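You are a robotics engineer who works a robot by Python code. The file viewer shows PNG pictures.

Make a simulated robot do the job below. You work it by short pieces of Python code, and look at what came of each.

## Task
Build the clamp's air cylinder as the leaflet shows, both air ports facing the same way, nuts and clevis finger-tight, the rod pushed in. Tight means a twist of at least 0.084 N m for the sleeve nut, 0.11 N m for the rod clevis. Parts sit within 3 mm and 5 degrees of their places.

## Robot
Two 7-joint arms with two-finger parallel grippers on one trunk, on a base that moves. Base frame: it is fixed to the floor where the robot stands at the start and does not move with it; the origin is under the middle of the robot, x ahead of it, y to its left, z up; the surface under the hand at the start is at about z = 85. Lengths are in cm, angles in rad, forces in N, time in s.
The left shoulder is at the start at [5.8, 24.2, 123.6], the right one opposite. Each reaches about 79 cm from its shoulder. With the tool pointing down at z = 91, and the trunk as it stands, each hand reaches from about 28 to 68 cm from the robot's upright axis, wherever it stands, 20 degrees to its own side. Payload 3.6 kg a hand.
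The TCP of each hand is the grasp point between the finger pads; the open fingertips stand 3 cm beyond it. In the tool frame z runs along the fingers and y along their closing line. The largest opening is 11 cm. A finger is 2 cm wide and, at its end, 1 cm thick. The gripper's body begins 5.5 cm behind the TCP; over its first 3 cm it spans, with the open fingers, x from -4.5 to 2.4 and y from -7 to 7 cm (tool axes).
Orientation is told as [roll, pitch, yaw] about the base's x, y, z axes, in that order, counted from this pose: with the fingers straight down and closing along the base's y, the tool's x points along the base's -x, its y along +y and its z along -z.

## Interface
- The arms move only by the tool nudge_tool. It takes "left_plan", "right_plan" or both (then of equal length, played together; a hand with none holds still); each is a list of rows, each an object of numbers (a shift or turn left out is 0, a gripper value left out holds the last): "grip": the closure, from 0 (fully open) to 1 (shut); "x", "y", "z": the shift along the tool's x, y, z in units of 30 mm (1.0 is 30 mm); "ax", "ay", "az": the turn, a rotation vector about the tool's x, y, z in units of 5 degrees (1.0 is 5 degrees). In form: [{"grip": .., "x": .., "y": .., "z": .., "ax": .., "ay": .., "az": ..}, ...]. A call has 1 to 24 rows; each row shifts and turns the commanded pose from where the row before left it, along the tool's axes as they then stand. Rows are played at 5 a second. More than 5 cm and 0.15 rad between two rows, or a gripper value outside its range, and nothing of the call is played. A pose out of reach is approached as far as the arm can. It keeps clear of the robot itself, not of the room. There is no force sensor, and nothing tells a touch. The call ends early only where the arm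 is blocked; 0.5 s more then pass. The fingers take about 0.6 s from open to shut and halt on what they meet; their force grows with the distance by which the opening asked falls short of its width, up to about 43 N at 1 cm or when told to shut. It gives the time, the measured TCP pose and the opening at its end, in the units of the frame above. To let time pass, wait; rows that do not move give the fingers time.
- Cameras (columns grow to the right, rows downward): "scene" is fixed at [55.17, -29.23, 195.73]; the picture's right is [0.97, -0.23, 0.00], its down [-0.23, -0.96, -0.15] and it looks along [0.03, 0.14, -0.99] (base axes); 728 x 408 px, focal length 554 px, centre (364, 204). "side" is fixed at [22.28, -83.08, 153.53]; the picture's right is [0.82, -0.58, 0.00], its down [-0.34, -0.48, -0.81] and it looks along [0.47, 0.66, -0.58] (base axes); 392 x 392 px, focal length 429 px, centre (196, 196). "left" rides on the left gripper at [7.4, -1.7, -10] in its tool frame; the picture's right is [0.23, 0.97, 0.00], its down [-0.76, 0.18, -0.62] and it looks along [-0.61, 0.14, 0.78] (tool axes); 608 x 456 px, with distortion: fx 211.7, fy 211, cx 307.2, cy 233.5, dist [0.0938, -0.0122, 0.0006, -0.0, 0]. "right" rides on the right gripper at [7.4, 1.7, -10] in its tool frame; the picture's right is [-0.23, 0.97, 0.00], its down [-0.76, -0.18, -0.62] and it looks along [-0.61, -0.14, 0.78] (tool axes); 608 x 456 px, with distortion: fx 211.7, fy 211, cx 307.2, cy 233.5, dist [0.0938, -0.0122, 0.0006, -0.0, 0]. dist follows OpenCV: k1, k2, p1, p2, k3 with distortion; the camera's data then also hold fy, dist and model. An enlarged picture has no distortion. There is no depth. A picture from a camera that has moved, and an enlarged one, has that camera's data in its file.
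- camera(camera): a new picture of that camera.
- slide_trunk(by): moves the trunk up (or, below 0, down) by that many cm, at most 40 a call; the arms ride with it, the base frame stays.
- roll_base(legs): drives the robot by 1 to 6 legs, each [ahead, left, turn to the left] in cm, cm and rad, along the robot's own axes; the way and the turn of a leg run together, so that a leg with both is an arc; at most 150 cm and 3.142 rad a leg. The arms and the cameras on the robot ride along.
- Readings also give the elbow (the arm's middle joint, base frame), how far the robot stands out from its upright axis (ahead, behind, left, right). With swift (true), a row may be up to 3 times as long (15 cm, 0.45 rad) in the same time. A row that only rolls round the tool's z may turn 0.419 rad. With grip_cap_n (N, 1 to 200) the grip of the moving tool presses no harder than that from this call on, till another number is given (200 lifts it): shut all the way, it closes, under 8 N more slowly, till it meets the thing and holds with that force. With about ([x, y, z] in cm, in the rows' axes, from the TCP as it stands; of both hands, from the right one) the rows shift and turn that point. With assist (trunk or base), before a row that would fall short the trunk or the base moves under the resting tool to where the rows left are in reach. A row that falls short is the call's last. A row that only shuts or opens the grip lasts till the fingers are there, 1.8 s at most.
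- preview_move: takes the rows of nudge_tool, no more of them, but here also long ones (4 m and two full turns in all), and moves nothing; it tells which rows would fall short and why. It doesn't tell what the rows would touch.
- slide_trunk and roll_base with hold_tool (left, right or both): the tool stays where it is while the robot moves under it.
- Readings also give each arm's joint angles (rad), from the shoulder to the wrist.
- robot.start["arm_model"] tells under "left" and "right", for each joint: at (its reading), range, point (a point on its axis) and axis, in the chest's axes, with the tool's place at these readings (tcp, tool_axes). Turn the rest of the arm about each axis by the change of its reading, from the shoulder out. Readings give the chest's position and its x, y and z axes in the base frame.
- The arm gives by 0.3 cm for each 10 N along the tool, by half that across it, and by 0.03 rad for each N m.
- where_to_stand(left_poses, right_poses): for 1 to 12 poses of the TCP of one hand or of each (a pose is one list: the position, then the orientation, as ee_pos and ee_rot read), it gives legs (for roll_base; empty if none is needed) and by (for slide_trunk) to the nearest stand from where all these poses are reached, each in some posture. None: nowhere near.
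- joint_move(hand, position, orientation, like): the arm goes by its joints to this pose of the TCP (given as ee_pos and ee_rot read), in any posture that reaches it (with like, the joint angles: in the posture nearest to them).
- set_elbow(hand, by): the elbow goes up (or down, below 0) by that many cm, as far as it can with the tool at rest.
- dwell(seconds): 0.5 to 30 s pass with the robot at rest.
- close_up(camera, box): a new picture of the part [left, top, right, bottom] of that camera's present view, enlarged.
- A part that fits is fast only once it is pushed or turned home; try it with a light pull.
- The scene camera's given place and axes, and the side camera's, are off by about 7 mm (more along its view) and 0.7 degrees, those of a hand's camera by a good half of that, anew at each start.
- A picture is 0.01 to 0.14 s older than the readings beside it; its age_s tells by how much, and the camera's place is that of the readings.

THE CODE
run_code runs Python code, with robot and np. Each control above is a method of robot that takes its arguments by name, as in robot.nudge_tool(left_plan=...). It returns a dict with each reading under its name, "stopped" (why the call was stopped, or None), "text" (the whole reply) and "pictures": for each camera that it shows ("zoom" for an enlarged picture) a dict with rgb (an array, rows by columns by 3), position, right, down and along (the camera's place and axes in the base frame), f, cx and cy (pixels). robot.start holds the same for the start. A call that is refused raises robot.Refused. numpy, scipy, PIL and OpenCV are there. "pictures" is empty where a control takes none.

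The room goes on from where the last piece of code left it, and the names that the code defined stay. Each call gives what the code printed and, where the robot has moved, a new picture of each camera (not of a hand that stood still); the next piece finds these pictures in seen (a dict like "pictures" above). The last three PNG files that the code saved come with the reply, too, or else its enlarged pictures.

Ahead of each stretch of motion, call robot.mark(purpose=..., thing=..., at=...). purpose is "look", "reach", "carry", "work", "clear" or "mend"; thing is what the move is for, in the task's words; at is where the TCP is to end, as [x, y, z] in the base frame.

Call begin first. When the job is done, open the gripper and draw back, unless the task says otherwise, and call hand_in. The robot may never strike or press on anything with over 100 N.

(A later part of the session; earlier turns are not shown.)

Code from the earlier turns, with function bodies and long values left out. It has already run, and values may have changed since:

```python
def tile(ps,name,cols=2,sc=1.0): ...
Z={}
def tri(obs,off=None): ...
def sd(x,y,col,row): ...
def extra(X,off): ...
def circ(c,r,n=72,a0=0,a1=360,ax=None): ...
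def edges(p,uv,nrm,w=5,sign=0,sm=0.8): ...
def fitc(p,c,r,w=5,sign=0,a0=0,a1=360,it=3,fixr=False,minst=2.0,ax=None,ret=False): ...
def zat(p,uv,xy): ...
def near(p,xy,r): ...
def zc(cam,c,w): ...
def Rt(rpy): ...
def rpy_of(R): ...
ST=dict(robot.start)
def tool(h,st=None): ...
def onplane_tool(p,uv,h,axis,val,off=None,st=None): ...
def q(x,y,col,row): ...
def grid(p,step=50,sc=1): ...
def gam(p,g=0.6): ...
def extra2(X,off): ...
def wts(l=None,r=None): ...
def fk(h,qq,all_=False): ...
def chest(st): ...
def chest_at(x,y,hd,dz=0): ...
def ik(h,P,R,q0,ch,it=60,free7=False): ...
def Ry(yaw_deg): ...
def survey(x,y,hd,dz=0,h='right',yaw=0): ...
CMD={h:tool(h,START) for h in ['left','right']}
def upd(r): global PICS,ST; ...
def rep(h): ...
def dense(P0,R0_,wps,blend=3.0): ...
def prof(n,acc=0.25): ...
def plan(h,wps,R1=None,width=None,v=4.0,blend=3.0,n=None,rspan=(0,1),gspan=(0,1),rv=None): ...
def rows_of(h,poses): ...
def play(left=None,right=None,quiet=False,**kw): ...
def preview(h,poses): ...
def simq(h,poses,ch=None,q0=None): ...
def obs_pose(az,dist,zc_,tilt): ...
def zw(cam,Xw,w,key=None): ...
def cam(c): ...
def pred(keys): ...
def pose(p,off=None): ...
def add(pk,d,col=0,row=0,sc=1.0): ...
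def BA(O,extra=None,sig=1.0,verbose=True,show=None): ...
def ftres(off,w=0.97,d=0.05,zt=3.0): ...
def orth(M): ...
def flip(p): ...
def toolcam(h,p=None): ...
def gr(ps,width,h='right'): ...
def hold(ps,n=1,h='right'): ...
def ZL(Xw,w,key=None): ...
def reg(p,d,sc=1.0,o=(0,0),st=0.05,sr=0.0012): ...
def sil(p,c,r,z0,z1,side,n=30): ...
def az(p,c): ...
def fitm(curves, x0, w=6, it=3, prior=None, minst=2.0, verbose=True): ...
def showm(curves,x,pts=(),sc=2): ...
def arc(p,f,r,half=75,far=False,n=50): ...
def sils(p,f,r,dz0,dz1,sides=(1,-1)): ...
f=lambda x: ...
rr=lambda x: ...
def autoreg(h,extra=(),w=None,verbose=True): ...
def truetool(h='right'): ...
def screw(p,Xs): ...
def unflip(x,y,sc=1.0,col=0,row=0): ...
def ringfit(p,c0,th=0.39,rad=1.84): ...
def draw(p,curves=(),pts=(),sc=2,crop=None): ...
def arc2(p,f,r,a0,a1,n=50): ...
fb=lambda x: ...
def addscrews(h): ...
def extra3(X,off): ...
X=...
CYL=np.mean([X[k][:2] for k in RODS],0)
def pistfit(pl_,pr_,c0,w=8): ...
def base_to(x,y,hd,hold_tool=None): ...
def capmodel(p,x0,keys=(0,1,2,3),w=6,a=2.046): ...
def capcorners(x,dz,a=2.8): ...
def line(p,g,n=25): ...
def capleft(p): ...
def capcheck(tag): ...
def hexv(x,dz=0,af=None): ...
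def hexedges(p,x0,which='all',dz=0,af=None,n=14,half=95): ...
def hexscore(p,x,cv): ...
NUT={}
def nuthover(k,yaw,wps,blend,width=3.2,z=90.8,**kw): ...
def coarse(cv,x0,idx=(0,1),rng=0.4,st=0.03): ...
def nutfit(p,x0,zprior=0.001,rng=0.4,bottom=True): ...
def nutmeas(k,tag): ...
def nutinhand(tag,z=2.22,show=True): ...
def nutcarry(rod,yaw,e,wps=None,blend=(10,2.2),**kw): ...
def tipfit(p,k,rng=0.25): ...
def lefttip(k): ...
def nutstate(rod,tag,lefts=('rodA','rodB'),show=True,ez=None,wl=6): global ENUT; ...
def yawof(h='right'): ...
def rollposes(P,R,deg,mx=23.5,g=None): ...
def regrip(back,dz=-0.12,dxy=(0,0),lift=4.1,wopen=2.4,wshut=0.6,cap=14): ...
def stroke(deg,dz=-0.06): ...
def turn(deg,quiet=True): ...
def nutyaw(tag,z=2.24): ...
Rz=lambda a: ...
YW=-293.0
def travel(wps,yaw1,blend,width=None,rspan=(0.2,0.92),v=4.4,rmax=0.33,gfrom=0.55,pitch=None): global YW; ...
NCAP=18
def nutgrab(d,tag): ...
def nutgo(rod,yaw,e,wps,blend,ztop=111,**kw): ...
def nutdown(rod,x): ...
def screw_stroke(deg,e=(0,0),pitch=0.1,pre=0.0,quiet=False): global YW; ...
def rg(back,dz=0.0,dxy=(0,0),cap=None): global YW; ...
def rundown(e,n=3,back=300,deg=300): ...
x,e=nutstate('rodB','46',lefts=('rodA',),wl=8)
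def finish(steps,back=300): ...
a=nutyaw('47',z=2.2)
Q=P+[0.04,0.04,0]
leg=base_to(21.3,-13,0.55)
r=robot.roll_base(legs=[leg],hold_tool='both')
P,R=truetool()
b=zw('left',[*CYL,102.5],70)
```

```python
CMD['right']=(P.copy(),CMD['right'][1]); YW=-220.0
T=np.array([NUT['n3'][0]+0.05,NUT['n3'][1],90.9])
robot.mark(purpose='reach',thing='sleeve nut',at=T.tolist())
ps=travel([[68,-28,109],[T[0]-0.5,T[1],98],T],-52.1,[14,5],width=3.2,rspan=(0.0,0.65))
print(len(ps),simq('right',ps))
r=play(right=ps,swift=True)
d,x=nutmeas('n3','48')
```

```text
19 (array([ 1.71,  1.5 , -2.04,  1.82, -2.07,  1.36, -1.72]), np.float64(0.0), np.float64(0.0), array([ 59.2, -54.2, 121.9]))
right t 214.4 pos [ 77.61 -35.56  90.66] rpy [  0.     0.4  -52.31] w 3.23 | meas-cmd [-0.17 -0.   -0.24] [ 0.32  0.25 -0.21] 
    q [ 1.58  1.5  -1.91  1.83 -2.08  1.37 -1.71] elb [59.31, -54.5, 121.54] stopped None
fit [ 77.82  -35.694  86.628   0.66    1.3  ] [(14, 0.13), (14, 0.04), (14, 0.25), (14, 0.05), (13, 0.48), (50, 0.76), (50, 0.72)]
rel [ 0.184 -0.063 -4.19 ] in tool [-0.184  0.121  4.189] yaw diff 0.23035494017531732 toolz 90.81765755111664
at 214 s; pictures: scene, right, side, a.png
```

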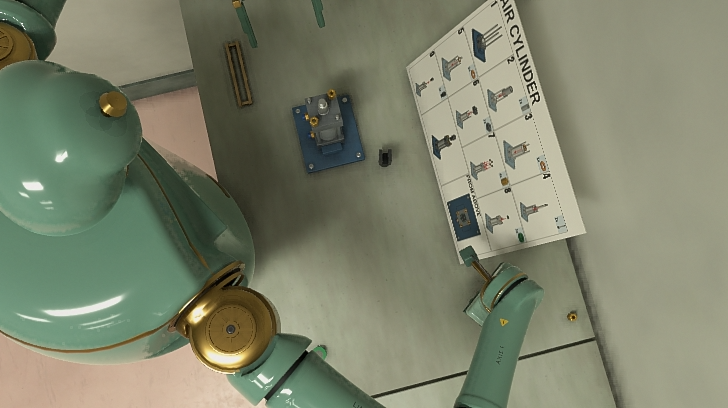

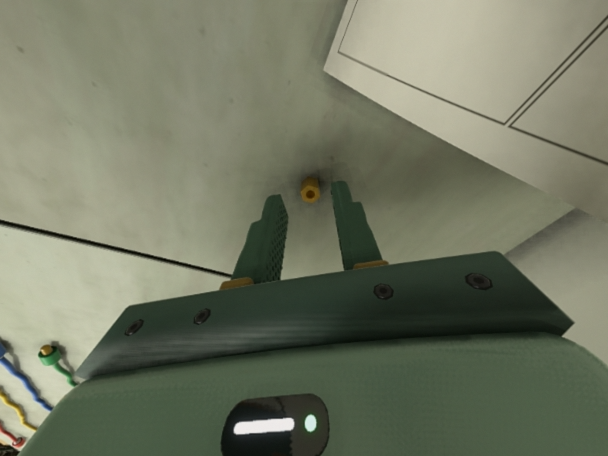

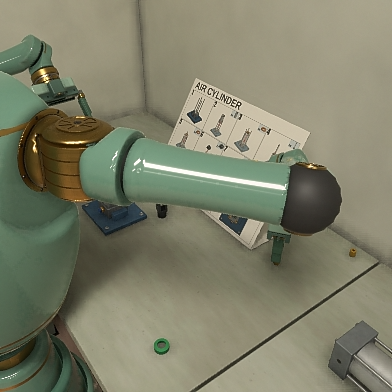

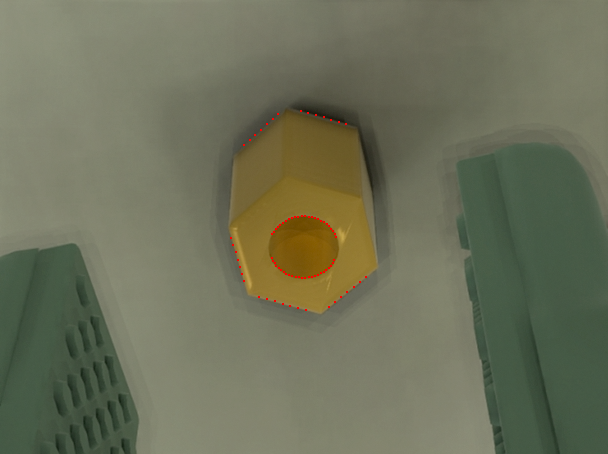

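```python
e=nutgrab(d,'49'); ENUT=e
if abs(ST['right_gripper_width']-1.24)<0.08:
    P=CMD['right'][0]
    ps=nutgo('rodC',60,e,[[P[0]-1,P[1],98],[67,-26,108]],[5,12,2.5],rspan=(0.15,0.88)); print(len(ps),simq('right',ps),[p[0].round(1).tolist() for p in ps[-7:]])
    r=play(right=ps,swift=True)
    x,e=nutstate('rodC','50',lefts=('rodA',),wl=10)
```

```text
right t 216.5 pos [ 77.81 -35.39  88.7 ] rpy [ -0.06  -0.11 -52.37] w 1.22 | meas-cmd [-0.16  0.23 -0.26] [-0.13 -0.02 -0.27] 
    q [ 1.54  1.47 -1.92  1.79 -2.06  1.3  -1.68] elb [59.81, -53.61, 121.04] stopped None
fit [ 77.771 -35.587  86.54    0.667   1.3  ] [(30, 0.92), (50, 0.52), (14, 0.27), (11, 0.35)]
in tool [-0.006 -0.019  2.27 ] yaw diff 0.6415671680291268
17 (array([ 1.82,  0.49, -1.63,  2.03, -2.04,  1.85, -2.69]), np.float64(0.0), np.float64(0.0), array([ 69.6, -26. , 126.9])) [[62.4, -12.6, 109.5], [61.0, -8.5, 110.0], [59.6, -4.4, 110.4], [58.5, -1.0, 110.7], [58.0, 0.5, 108.9], [58.0, 0.5, 107.4], [58.0, 0.5, 106.8]]
right t 220.5 pos [ 57.76   0.49 106.84] rpy [-0.06 -0.17 59.76] w 1.22 | meas-cmd [-0.19 -0.01 -0.01] [ 0.12 -0.14 -0.24] 
    q [ 1.86  0.49 -1.69  2.04 -1.99  1.77 -2.65] elb [69.41, -26.1, 128.28] stopped None
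fit [ 57.93    0.352 104.63    2.61    1.3  ] [(50, 0.46), (48, 0.35), (14, 0.79), (14, 0.86), (14, 0.33), (12, 0.68)]
tool [ 57.961   0.397 106.805] tool-cmd [ 0.009 -0.105 -0.045] nut-rod [-0.101 -0.206] bottom z 103.030 in tool [0.059 0.006 2.175]
at 221 s; pictures: scene, right, side, a.png
```

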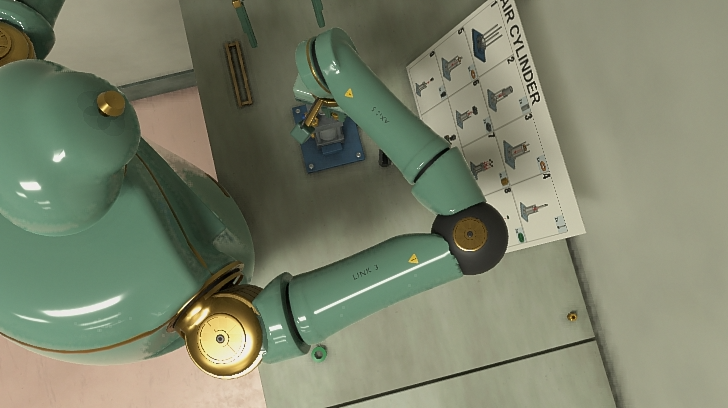

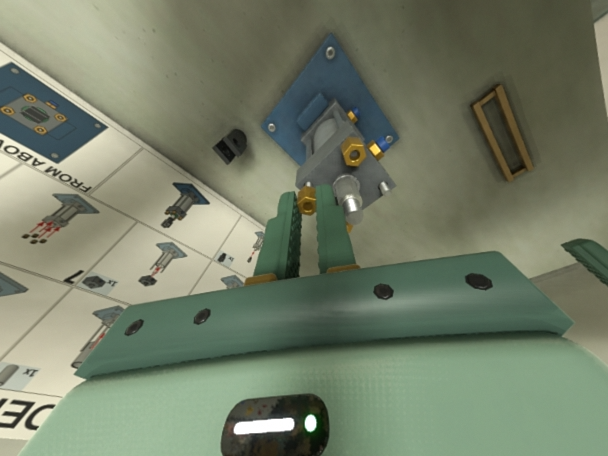

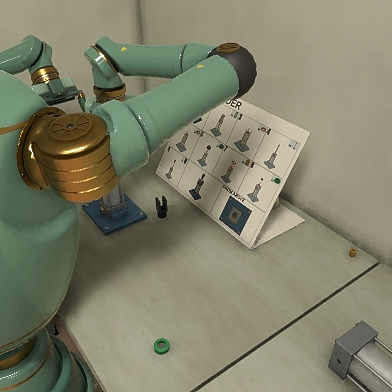

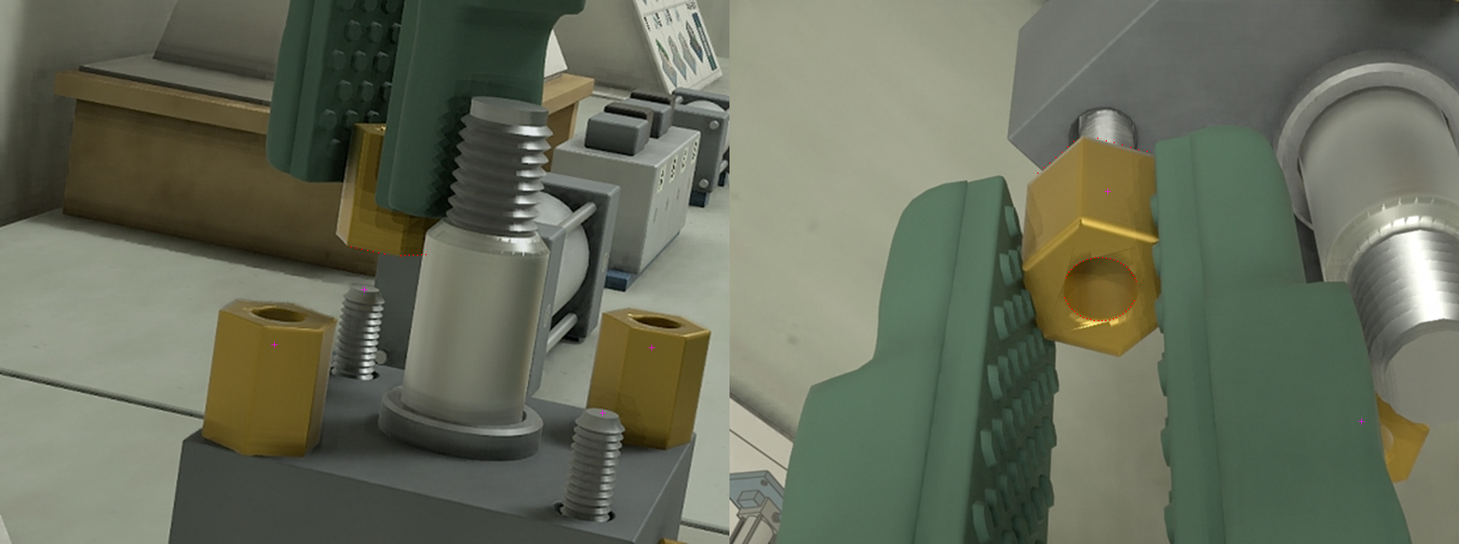

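```python
ENUT=e
P,R=CMD['right']; d=X['rodC'][:2]-x[:2]; z0=P[2]-(x[2]-1.6-102.38)
robot.mark(purpose='carry',thing='sleeve nut',at=[*(P[:2]+d),z0-0.93])
r=play(right=[(np.array([*(P[:2]+d*k),z]),R,None) for k,z in ((0.7,z0+0.4),(1,z0+0.15))],quiet=True)
x,e=nutstate('rodC','51',lefts=('rodA','rodC'),wl=8)
```

```text
fit [ 58.056   0.593 104.15    2.612   1.3  ] [(50, 0.36), (48, 0.31), (11, 0.9), (13, 0.91), (9, 0.35), (14, 0.14)]
tool [ 58.086   0.634 106.328] tool-cmd [ 0.032 -0.074 -0.022] nut-rod [0.024 0.035] bottom z 102.550 in tool [0.058 0.005 2.178]
at 221 s; pictures: scene, right, side, a.png
```

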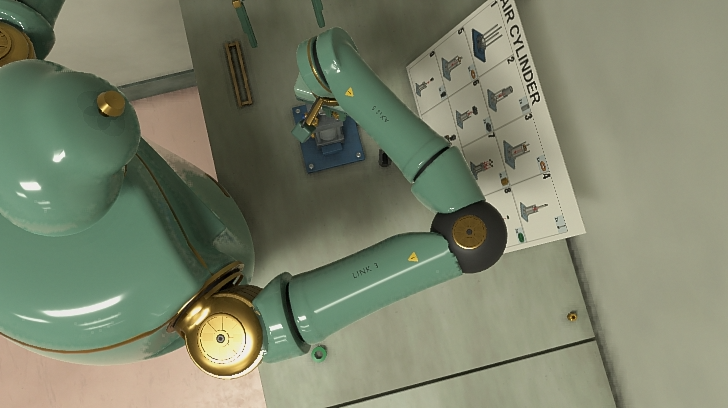

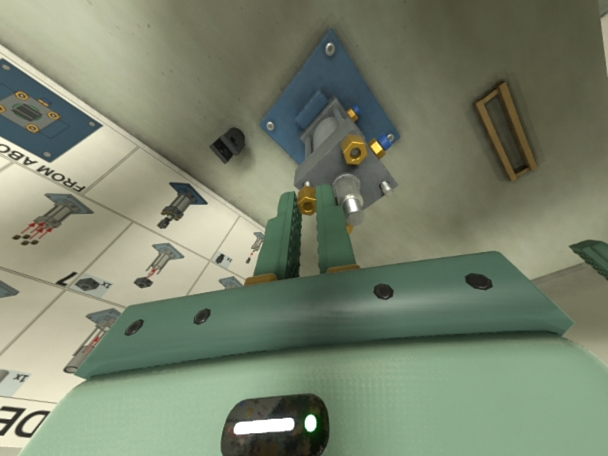

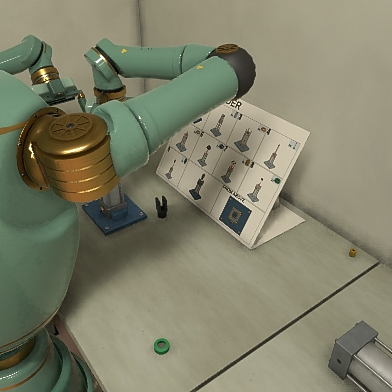

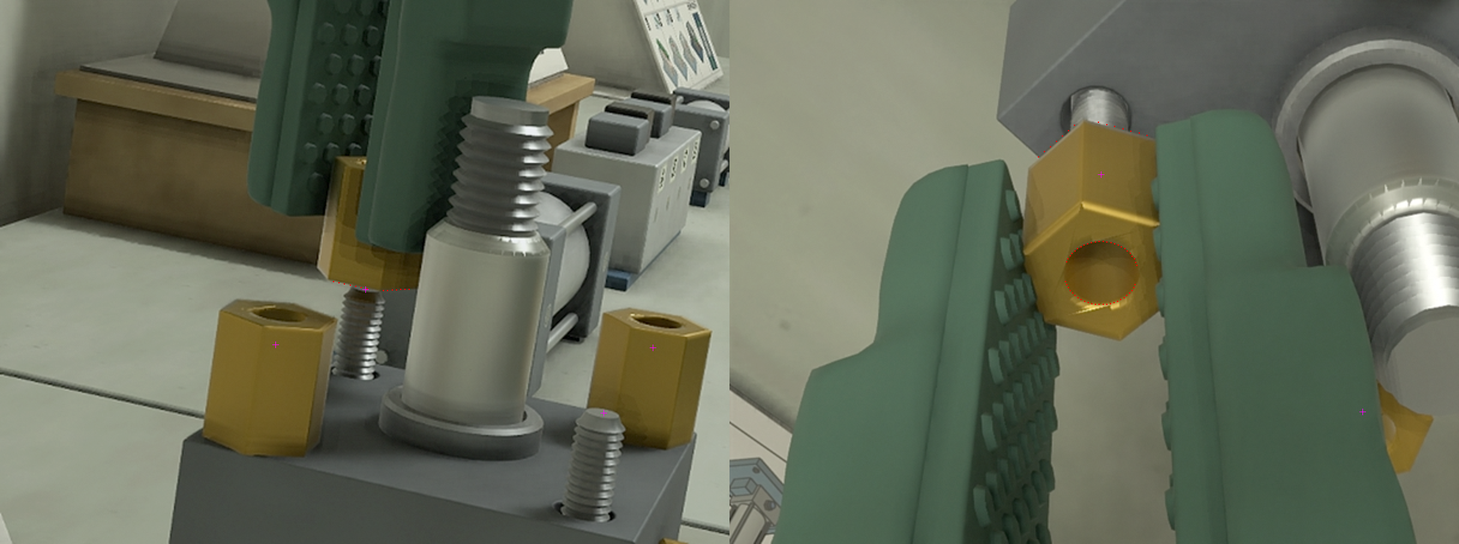

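```python
def nutdown(rod,x):
    P,R=CMD['right']; d=X[rod][:2]-x[:2]+[0.02,0.015]; z0=P[2]-(x[2]-1.6-102.38)
    robot.mark(purpose='carry',thing='sleeve nut',at=[*(P[:2]+d),z0-0.94])
    return play(right=[(np.array([*(P[:2]+d),z]),R,None) for z in (z0+0.28,z0+0.05,z0-0.15,z0-0.4,z0-0.65,z0-0.83,z0-0.94) if z<P[2]])
ENUT=e
r=nutdown('rodC',x)
x,e=nutstate('rodC','52',lefts=('rodA',),wl=8,show=False)
if abs(x[2]-1.6-101.58)<0.08 and abs(e[2]-ENUT[2])<0.1:
    robot.mark(purpose='work',thing='sleeve nut',at=CMD['right'][0].tolist())
    screw_stroke(322,e,pitch=0.06)
x,e=nutstate('rodC','53',lefts=('rodA',),wl=8)
```

```text
right t 222.6 pos [ 58.07   0.68 105.36] rpy [-0.11 -0.06 59.59] w 1.22 | meas-cmd [ 0.02 -0.01  0.12] [-0.01 -0.13 -0.41] 
    q [ 1.84  0.48 -1.71  2.03 -2.01  1.74 -2.64] elb [69.63, -25.54, 127.49] stopped None
fit [ 58.072   0.566 103.161   2.61    1.3  ] [(50, 0.34), (48, 0.32), (14, 0.44), (14, 0.56), (12, 0.59), (11, 0.5)]
tool [ 58.099   0.617 105.352] tool-cmd [ 0.048 -0.07   0.111] nut-rod [0.04  0.009] bottom z 101.561 in tool [0.061 0.001 2.191]
stroke to -262 meas 97.8 w 1.22 J7 2.67 dz 0.04 None
fit [ 58.087   0.583 103.073   3.277   1.3  ] [(50, 0.38), (50, 0.54), (14, 0.15), (14, 0.39), (2, 1.0), (13, 0.03)]
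tool [ 58.089   0.632 105.243] tool-cmd [ 0.078 -0.063  0.056] nut-rod [0.055 0.026] bottom z 101.473 in tool [0.06  0.007 2.171]
at 226 s; pictures: scene, right, side, a.png
```

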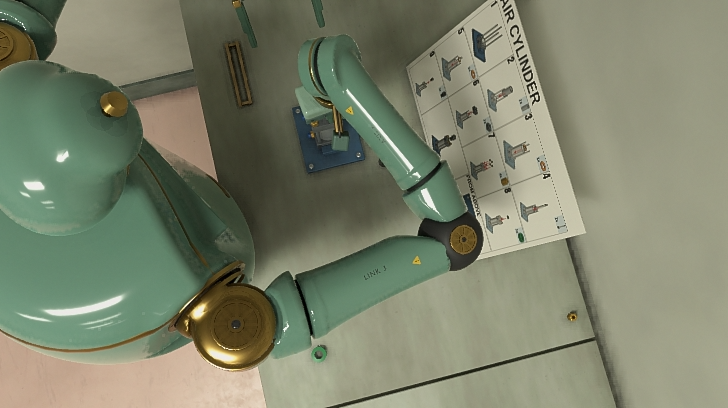

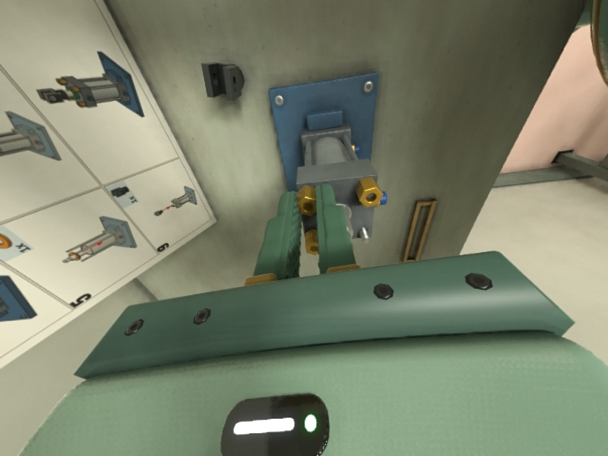

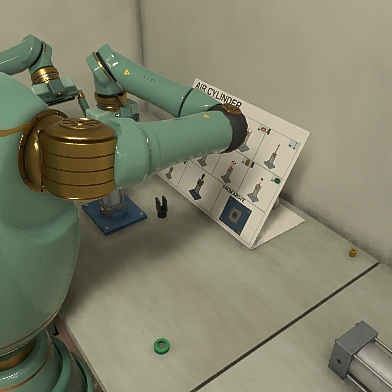

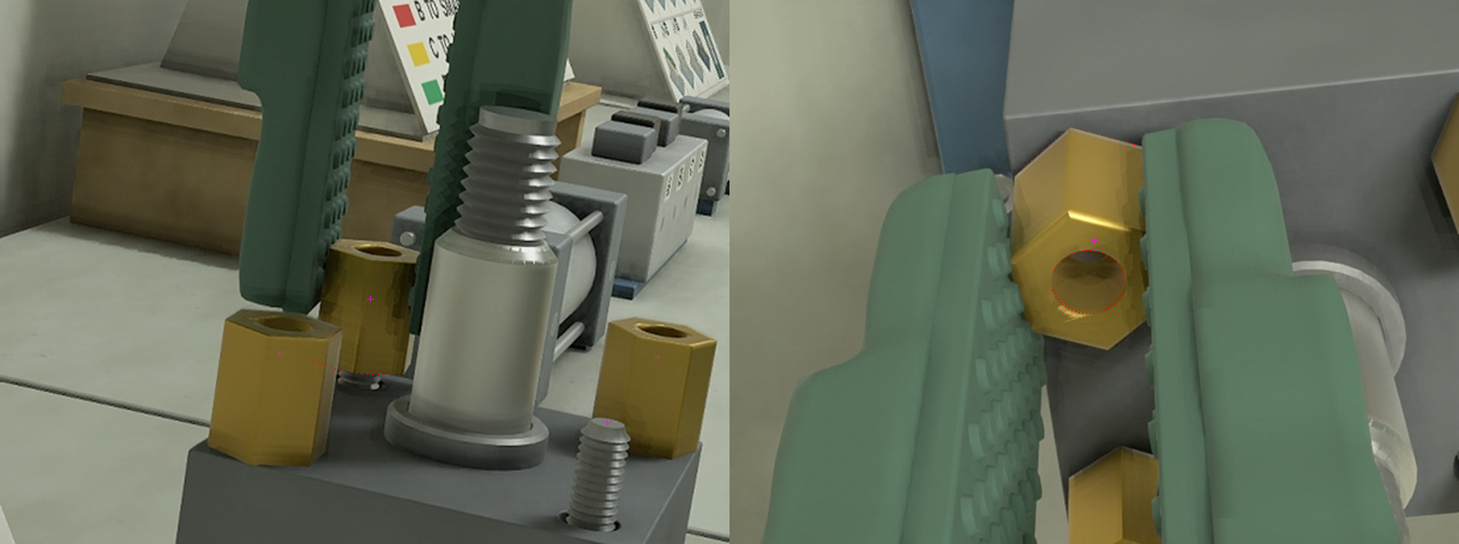

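```python
def rundown(e,n=3,back=300,deg=300,dz0=-0.02):
    d=(CMD['right'][1]@np.array([e[0],e[1],0]))[:2]
    for k in range(n):
        w=rg(back,dz=dz0 if k==0 else 0,dxy=d if k==0 else (0,0))
        if abs(w-1.24)>0.07 or ST['stopped']: print('bad grip');return False
        w=screw_stroke(deg)
        if abs(w-1.24)>0.07 or ST['stopped']: print('cam');return False
    return True
ok=rundown(e,n=4,back=240,deg=240,dz0=0.12)
ENUT=np.array([-0.02,0,2.2])
x,e=nutstate('rodC','54',lefts=('rodA',),wl=8)
```

```text
right t 231.3 pos [ 57.94   0.53 105.44] rpy [  0.17   0.29 -22.12] w 1.22 | meas-cmd [-0.07 -0.1   0.13] [ 0.27  0.2  -0.12] 
    q [ 1.89  0.48 -1.75  2.04 -1.95  1.69 -1.19] elb [69.33, -25.97, 128.57] stopped None
stroke to -262 meas 97.5 w 1.22 J7 2.66 dz 0.02 None
right t 239.5 pos [ 57.98   0.68 105.12] rpy [  0.17   0.29 -22.17] w 1.22 | meas-cmd [-0.03  0.05 -0.12] [ 0.27  0.2  -0.17] 
    q [ 1.89  0.48 -1.75  2.04 -1.96  1.69 -1.19] elb [69.47, -25.96, 128.11] stopped None
stroke to -262 meas 97.4 w 1.22 J7 2.65 dz -0.03 None
right t 247.6 pos [ 57.96   0.58 105.03] rpy [  0.06   0.23 -22.35] w 1.22 | meas-cmd [-0.05 -0.05 -0.14] [ 0.14  0.19 -0.35] 
    q [ 1.87  0.48 -1.74  2.04 -1.97  1.7  -1.18] elb [69.24, -25.8, 128.03] stopped None
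stroke to -262 meas 97.7 w 1.22 J7 2.65 dz -0.13 None
right t 255.6 pos [ 57.96   0.5  105.06] rpy [  0.17   0.06 -22.23] w 1.22 | meas-cmd [-0.05 -0.13 -0.05] [ 0.18 -0.01 -0.23] 
    q [ 1.87  0.48 -1.75  2.04 -1.98  1.69 -1.19] elb [69.14, -25.69, 128.22] stopped None
stroke to -262 meas 97.6 w 1.22 J7 2.65 dz -0.11 None
fit [ 58.071   0.607 102.817   3.276   1.3  ] [(50, 0.37), (50, 0.59), (14, 0.17), (14, 0.69), (5, 1.13), (14, 0.13)]
tool [ 58.07    0.612 104.967] tool-cmd [ 0.057 -0.022 -0.073] nut-rod [0.039 0.05 ] bottom z 101.217 in tool [0.006 0.006 2.15 ]
at 258 s; pictures: scene, right, side, a.png
```

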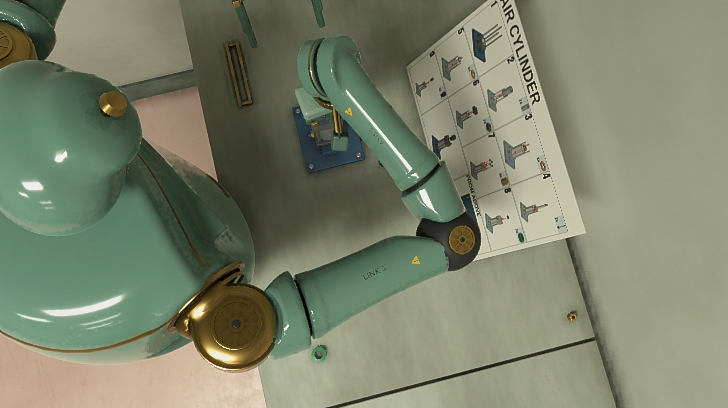

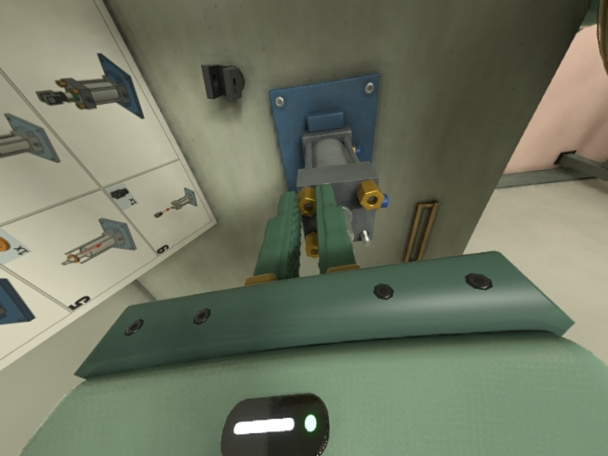

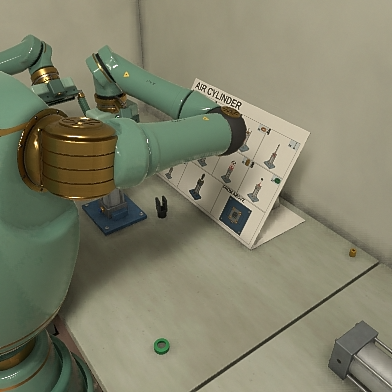

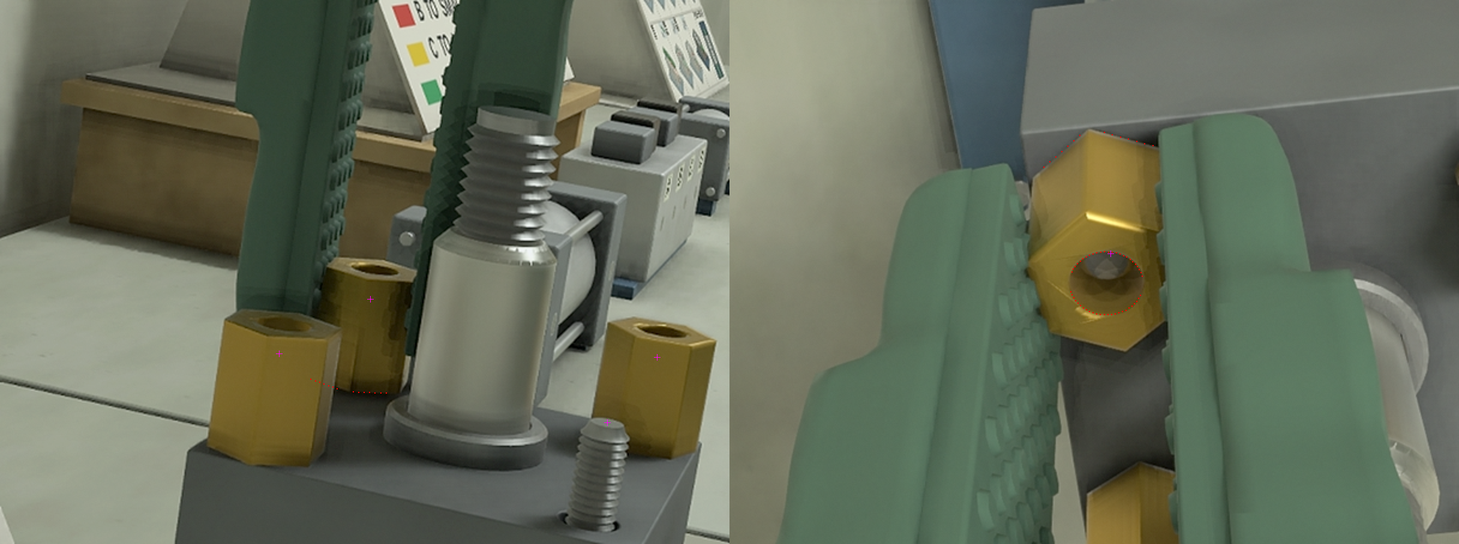

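```python
print(finish([165,40,35,10],back=240))
a=nutyaw('55',z=2.2); b=zw('left',X['rodC']-[0,0,0.5],60)
tile([a,gam(b,0.7).rotate(180)],'a.png',2)
```

```text
right t 263.7 pos [ 58.03   0.67 104.88] rpy [  0.11   0.29 -22.46] w 1.22 | meas-cmd [ 0.02  0.04 -0.22] [ 0.21  0.22 -0.46] 
    q [ 1.87  0.48 -1.75  2.04 -1.97  1.69 -1.18] elb [69.7, -25.79, 128.06] stopped None
stroke to -187 meas 172.3 w 1.22 J7 1.51 dz -0.26 None
stroke to -227 meas 132.7 w 1.23 J7 2.11 dz -0.26 None
stroke to -262 meas 97.6 w 1.36 J7 2.65 dz -0.19 None
True
nut lags hand by 20 hex world 27.5
at 268 s; pictures: scene, side, a.png
```

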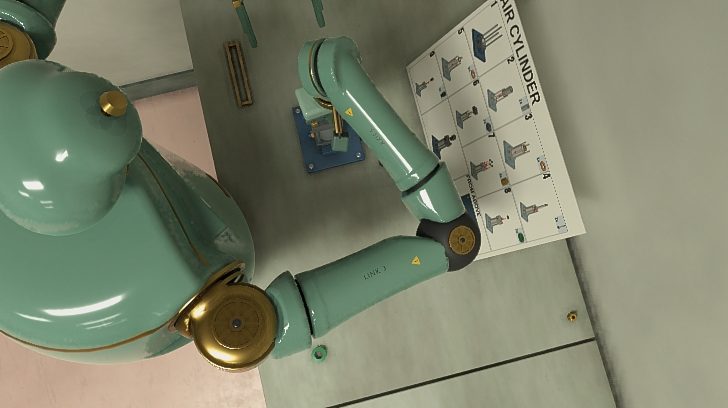

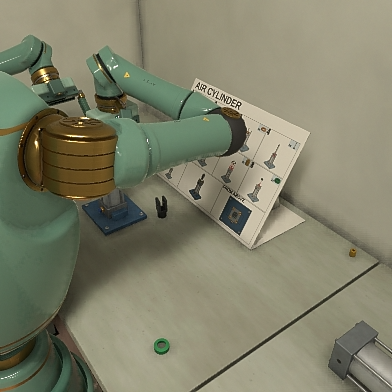

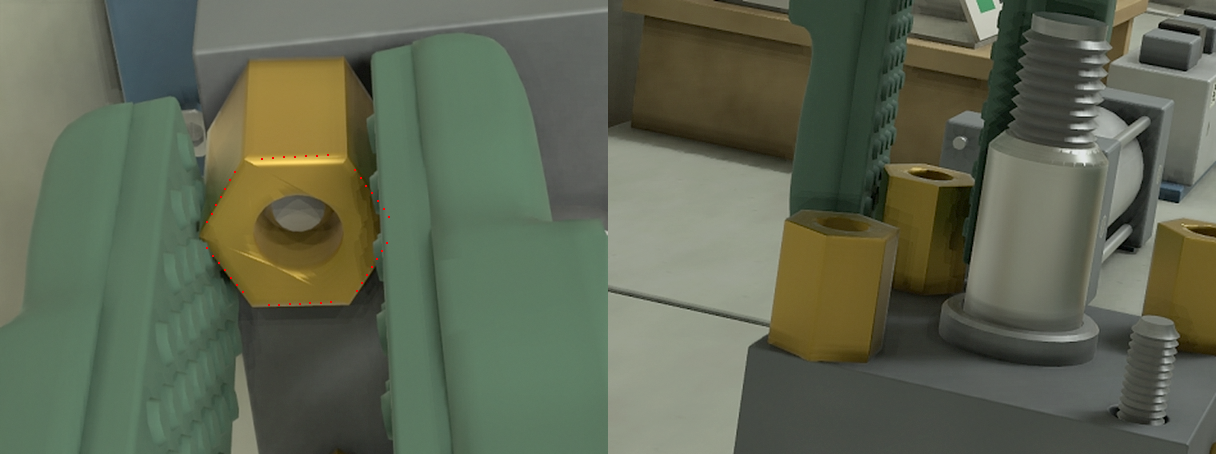

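```python
PT=0.0
def Ryp(yaw,pitch): return Rt([0,np.radians(pitch),np.radians(yaw)])
def travel(wps,yaw1,blend,width=None,rspan=(0.2,0.92),v=4.4,rmax=0.33,gfrom=0.55,pitch=0.0,pspan=(0.4,0.8)):
    global YW,PT
    out,L=dense(CMD['right'][0],None,wps,blend)
    n=int(max(np.ceil(L[-1]/v/0.75),np.ceil(abs(np.radians(yaw1-YW))/rmax/0.75/(rspan[1]-rspan[0])))); ps=[]
    for i,s_ in enumerate(prof(n)):
        P=np.array([np.interp(s_*L[-1],L,out[:,k]) for k in range(3)])
        u=np.clip((s_-rspan[0])/(rspan[1]-rspan[0]),0,1); up=np.clip((s_-pspan[0])/(pspan[1]-pspan[0]),0,1)
        ps.append((P,Ryp(YW+(yaw1-YW)*u,PT+(pitch-PT)*up),1-width/11 if (width is not None and i>=n*gfrom) else None))
    YW=yaw1;PT=pitch; return ps
P,R=CMD['right']
robot.mark(purpose='clear',thing='sleeve nut',at=[P[0],P[1],110])
r=play(right=[(P,R,1-2.3/11)],quiet=True)
R4=Ryp(-14.9,-18); G4=NUT['n4'][:3]-[0,0,0.35]; T=G4-R4@[0,0,2.6+2.3]+[0.05,0,0.15]; print(T)
ps=travel([[P[0],P[1],112.5],[72,-38,108],[88,-43,98],T],-14.9,[2.5,14,5],width=3.2,rspan=(0.1,0.8),pitch=-18,pspan=(0.5,0.8))
print(len(ps),simq('right',ps)); preview('right',ps)
pts=np.array([[-4.5,2,-5.5],[-4.5,-2,-5.5],[-2.4,5.3,-5.5],[-5.5,0,-19],[-1,2.7,3]])
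print([round(max((a+b@q_)[0] for q_ in pts),1) for a,b,_ in ps[-8:]])
```

```text
[ 92.575 -43.408  91.086]
25 (array([ 1.5 ,  1.36, -1.82,  1.3 , -2.05,  1.09, -2.57]), np.float64(0.0), np.float64(0.0), array([ 62.1, -51.4, 120.6]))
every row is in reach
[np.float64(85.3), np.float64(88.4), np.float64(90.9), np.float64(92.8), np.float64(94.0), np.float64(94.9), np.float64(95.4), np.float64(95.6)]
at 268 s; pictures: scene, right, side
```

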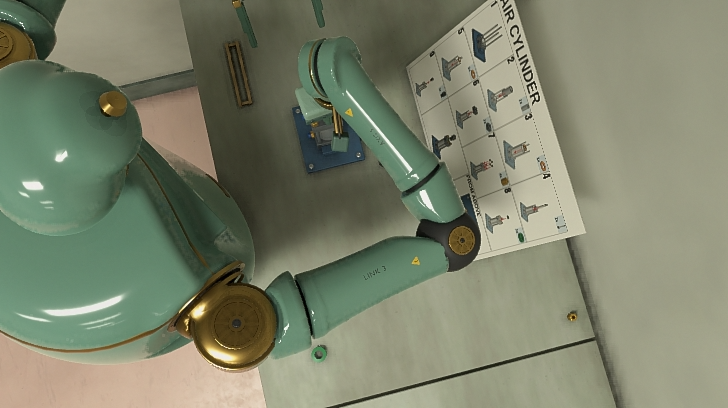

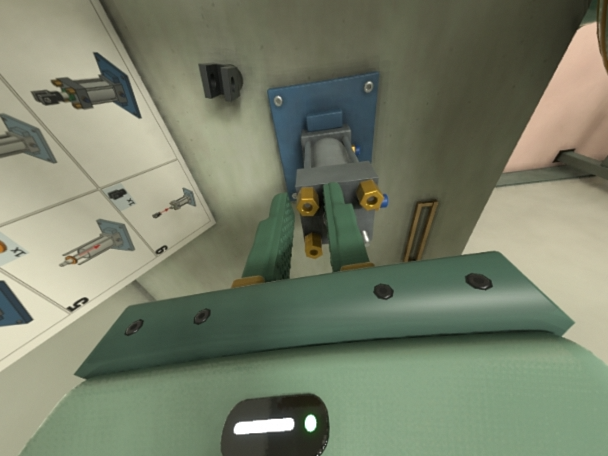

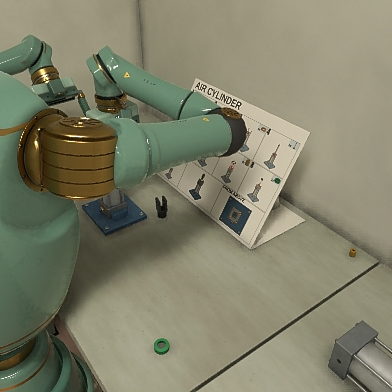

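```python
YW=-262.0;PT=0.0
ps=travel([[P[0],P[1],112.5],[72,-38,108],[88,-43,98],T],-14.9,[2.5,14,5],width=3.2,rspan=(0.1,0.82),rmax=0.335,pitch=-18,pspan=(0.5,0.8)); print(len(ps))
robot.mark(purpose='reach',thing='sleeve nut',at=T.tolist())
r=play(right=ps,swift=True)
d,x=nutmeas('n4','56')
```

```text
24
right t 273.6 pos [ 92.13 -43.58  90.74] rpy [  0.17 -17.93 -15.41] w 3.17 | meas-cmd [-0.44 -0.17 -0.35] [ 0.18  0.02 -0.46] 
    q [ 1.35  1.37 -1.66  1.31 -2.09  1.1  -2.56] elb [61.72, -51.75, 120.36] stopped None
fit [ 94.356 -43.888  86.626   0.264   1.3  ] [(14, 0.2), (0, None), (12, 0.5), (12, 0.22), (13, 0.05), (50, 0.25), (50, 0.51)]
rel [ 1.992 -0.195 -4.221] in tool [-0.574  0.332  4.625] yaw diff 0.5854663872644892 toolz 90.84756420445973
at 274 s; pictures: scene, right, side, a.png
```

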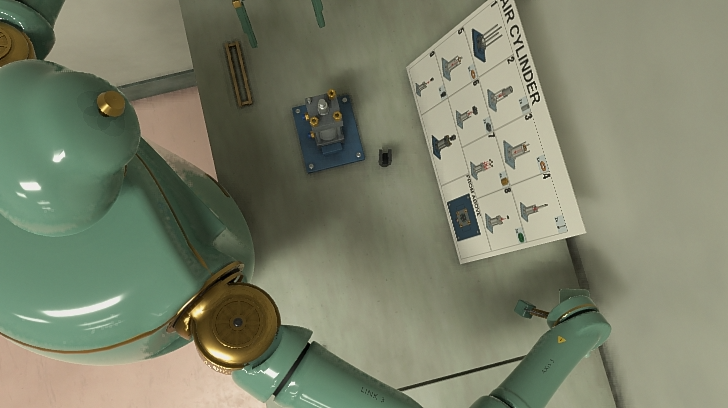

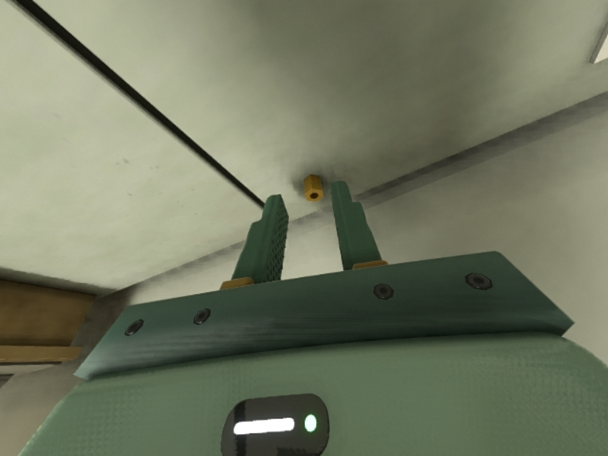

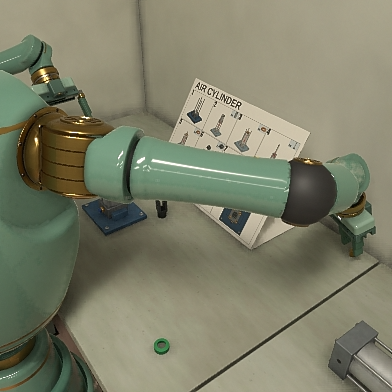

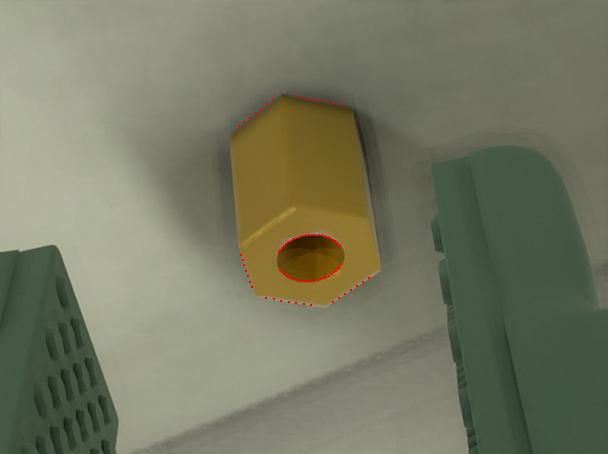

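```python
cv,x=nutfit(Z['r56'],x,zprior=0.1,rng=0.06); P,R=toolcam('right'); et=(x[:3]-P)@R; print(et)
CMD['right']=(P.copy(),Ryp(-15.35,-18)); YW=-15.35
T=P+CMD['right'][1]@(et-[-0.108,0,2.27]); print(T)
robot.mark(purpose='reach',thing='sleeve nut',at=T.tolist())
ps=plan('right',[P+(T-P)*[0.8,0.8,0.4],T],Ryp(-14.9,-18),n=4,blend=0.6); YW=-14.9; ps=[(a,b,1-2.4/11 if i>0 else None) for i,(a,b,_) in enumerate(ps)]
r=play(right=gr(hold(ps),0.4),grip_cap_n=NCAP)
e=nutinhand('57',z=2.27)
```

```text
fit [ 94.336 -43.88   86.647   0.262   1.3  ] [(14, 0.27), (0, None), (12, 0.25), (12, 0.25), (14, 0.02), (50, 0.26), (50, 0.49)]
[-0.561  0.334  4.598]
[ 93.561 -43.676  88.773]
right t 276.1 pos [ 93.46 -43.52  88.55] rpy [  0.06 -17.82 -14.84] w 1.27 | meas-cmd [-0.1   0.16 -0.22] [0.1  0.16 0.08] 
    q [ 1.31  1.3  -1.66  1.19 -2.02  1.04 -2.6 ] elb [62.72, -50.41, 119.1] stopped None
fit [ 94.031 -43.641  86.832   1.18    1.3  ] [(50, 0.01), (50, 0.04), (9, 0.49), (8, 0.55)]
in tool [-0.036  0.025  1.952] yaw diff -7.409726782667462
at 276 s; pictures: scene, right, side, a.png
```

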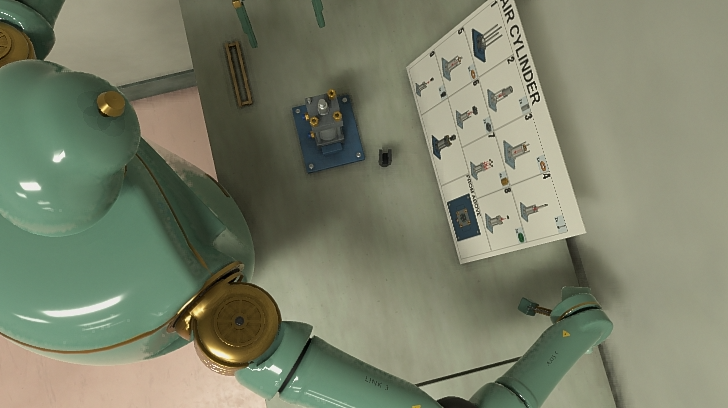

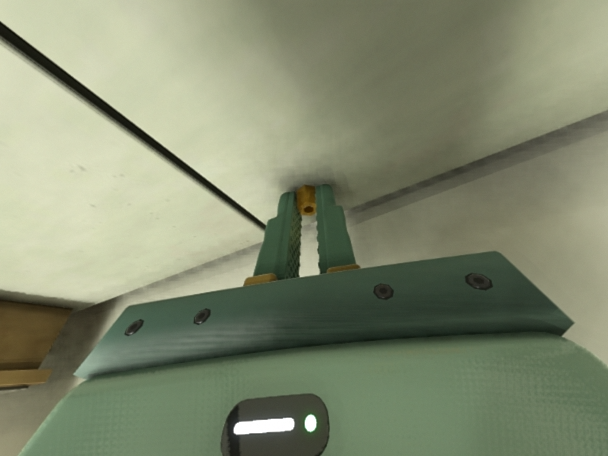

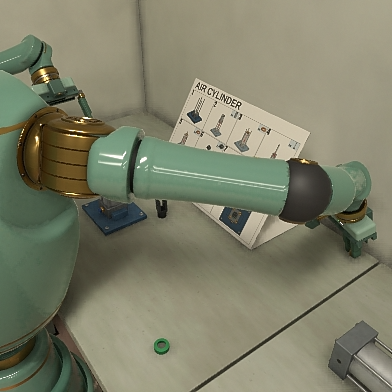

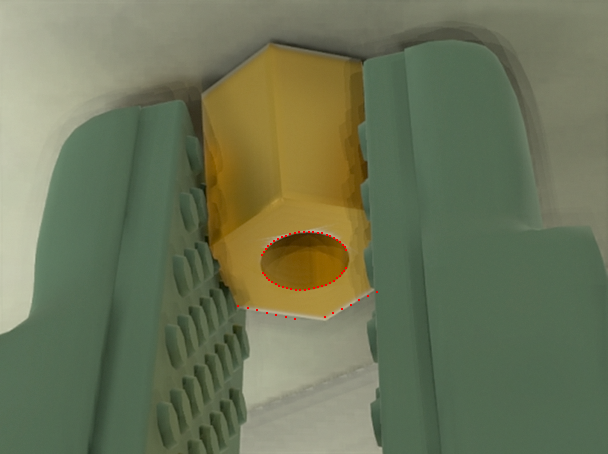

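```python
ENUT=np.array([-0.12,0.0,2.12]); P=CMD['right'][0]; RA=Ryp(48,-18)
T=np.array([*X['rodA'][:2],104.75])-RA@ENUT; print(T)
robot.mark(purpose='carry',thing='sleeve nut',at=T.tolist())
ps=travel([[P[0]-1.5,P[1]+0.3,96],[70,-33,108],[T[0],T[1],112],T],48,[4,14,2.5],rspan=(0.25,0.88),pitch=-18,v=4.7)
print(len(ps),simq('right',ps),[p[0].round(1).tolist() for p in ps[-7:]]); preview('right',ps)
r=play(right=ps)
x,e=nutstate('rodA','58',lefts=('rodA',),wl=14)
```

```text
[ 53.351   4.006 106.729]
23 (array([ 2.36,  0.18, -2.12,  2.21, -1.85,  1.05, -1.76]), np.float64(0.0), np.float64(0.0), array([ 62. , -20.3, 141.6])) [[57.4, -4.9, 111.0], [55.6, -1.1, 111.5], [54.2, 2.1, 111.8], [53.4, 3.9, 110.2], [53.4, 4.0, 108.3], [53.4, 4.0, 107.1], [53.4, 4.0, 106.7]]
right hand would fall short: row 12, 13, 14 (row 12: joint 4 at its end (1 is at the shoulder); short by 3.4 cm and 0.07 rad; another posture of the arm reaches the last pose; with assist the robot looks for a place from which the rows are in reach)
right t 279.1 pos [ 68.67 -27.89 107.59] rpy [  0.23 -17.82   8.65] w 1.27 | meas-cmd [ 15.32 -31.9    0.86] [  0.11   0.27 -39.28] 
    q [ 1.56  1.64 -1.29  2.52 -2.35  1.89 -2.48] elb [55.71, -56.79, 123.03] stopped None
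no features
fit [ 69.55  -27.694 105.742   1.72    1.3  ] [(50, 0.34), (50, 0.33), (14, 0.14), (14, 0.38), (0, None), (0, None)]
tool [ 68.749 -27.822 107.742] tool-cmd [ 15.398 -31.828   1.013] nut-rod [ 15.684 -32.272] bottom z 104.142 in tool [-0.153 -0.001  2.153]
at 279 s; pictures: scene, right, side, a.png
```

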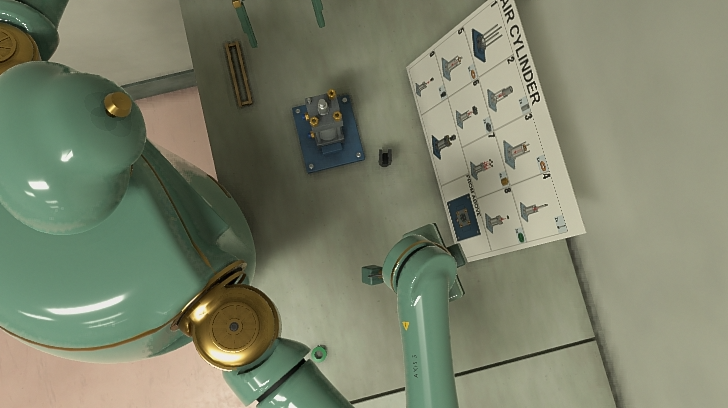

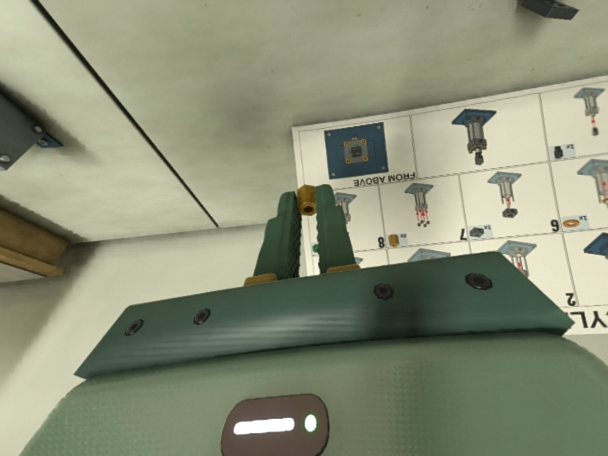

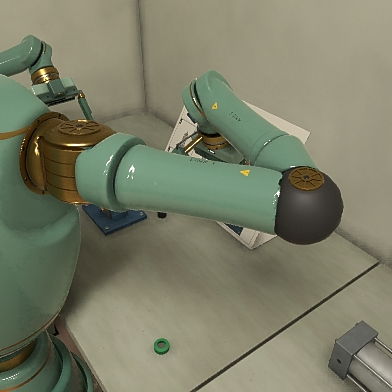

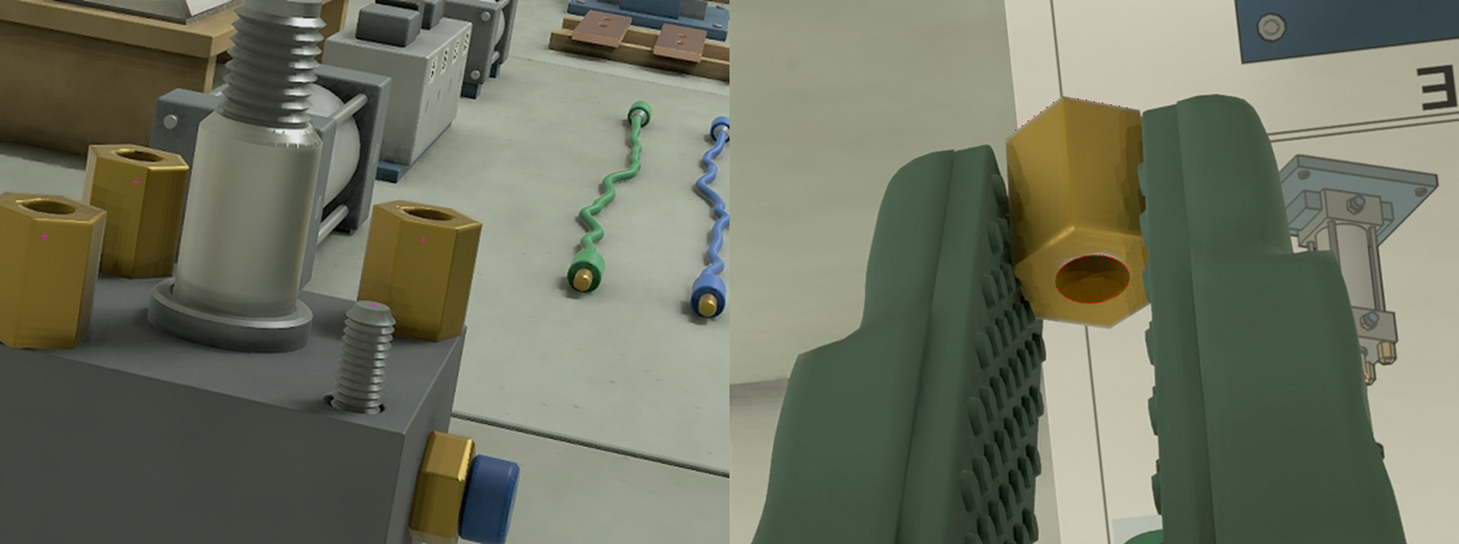

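```python
print(r['text'][:600])
ENUT=e
CMD['right']=(np.array([68.71,-27.85,107.67]),Ryp(8.65,-17.9)); YW=8.65;PT=-17.9
T=np.array([*X['rodA'][:2],104.75])-RA@ENUT
ps=travel([[69.5,-14,110.5],[T[0],T[1],111.5]],48,[10],rspan=(0.1,0.9),pitch=-18,v=4.0)
pv=robot.preview_move(right_plan=rows_of('right',ps))['text']; print(len(ps),simq('right',ps),pv)
if pv.startswith('every'):
    robot.mark(purpose='carry',thing='sleeve nut',at=T.tolist())
    r=play(right=ps)
```

```text
t: 279.1
left_ee_pos: [52.64, 18.0, 106.6]
left_ee_rot: [-0.004, -0.734, -1.478]
left_gripper_width: 11.01
left_joint angles: [1.258, 0.695, -1.044, 1.766, 2.485, -1.794, -0.457]
left_elbow: [24.71, 38.48, 113.41]
right_ee_pos: [68.67, -27.89, 107.59]
right_ee_rot: [0.004, -0.311, 0.151]
right_gripper_width: 1.27
right_joint angles: [1.557, 1.639, -1.293, 2.515, -2.349, 1.89, -2.477]
right_elbow: [55.71, -56.79, 123.03]
right hand out of reach, approached as far as the arm can: row 12 (row 12: joint 4 at its end (1 is at the shoulder); short by 3.3 cm and 0.07 rad)
right joints allow a turn ab
13 (array([ 1.72,  0.33, -1.34,  2.2 , -2.48,  2.17, -2.36]), np.float64(0.0), np.float64(0.0), array([ 69. , -21. , 124.1])) every row is in reach
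right t 282.0 pos [ 53.18   4.02 111.87] rpy [  0.23 -18.11  47.9 ] w 1.27 | meas-cmd [-0.14  0.04  0.37] [ 0.22  0.09 -0.03] 
    q [ 1.72  0.34 -1.36  2.2  -2.47  2.13 -2.34] elb [68.69, -21.37, 125.03] stopped None
at 282 s; pictures: scene, right, side
```

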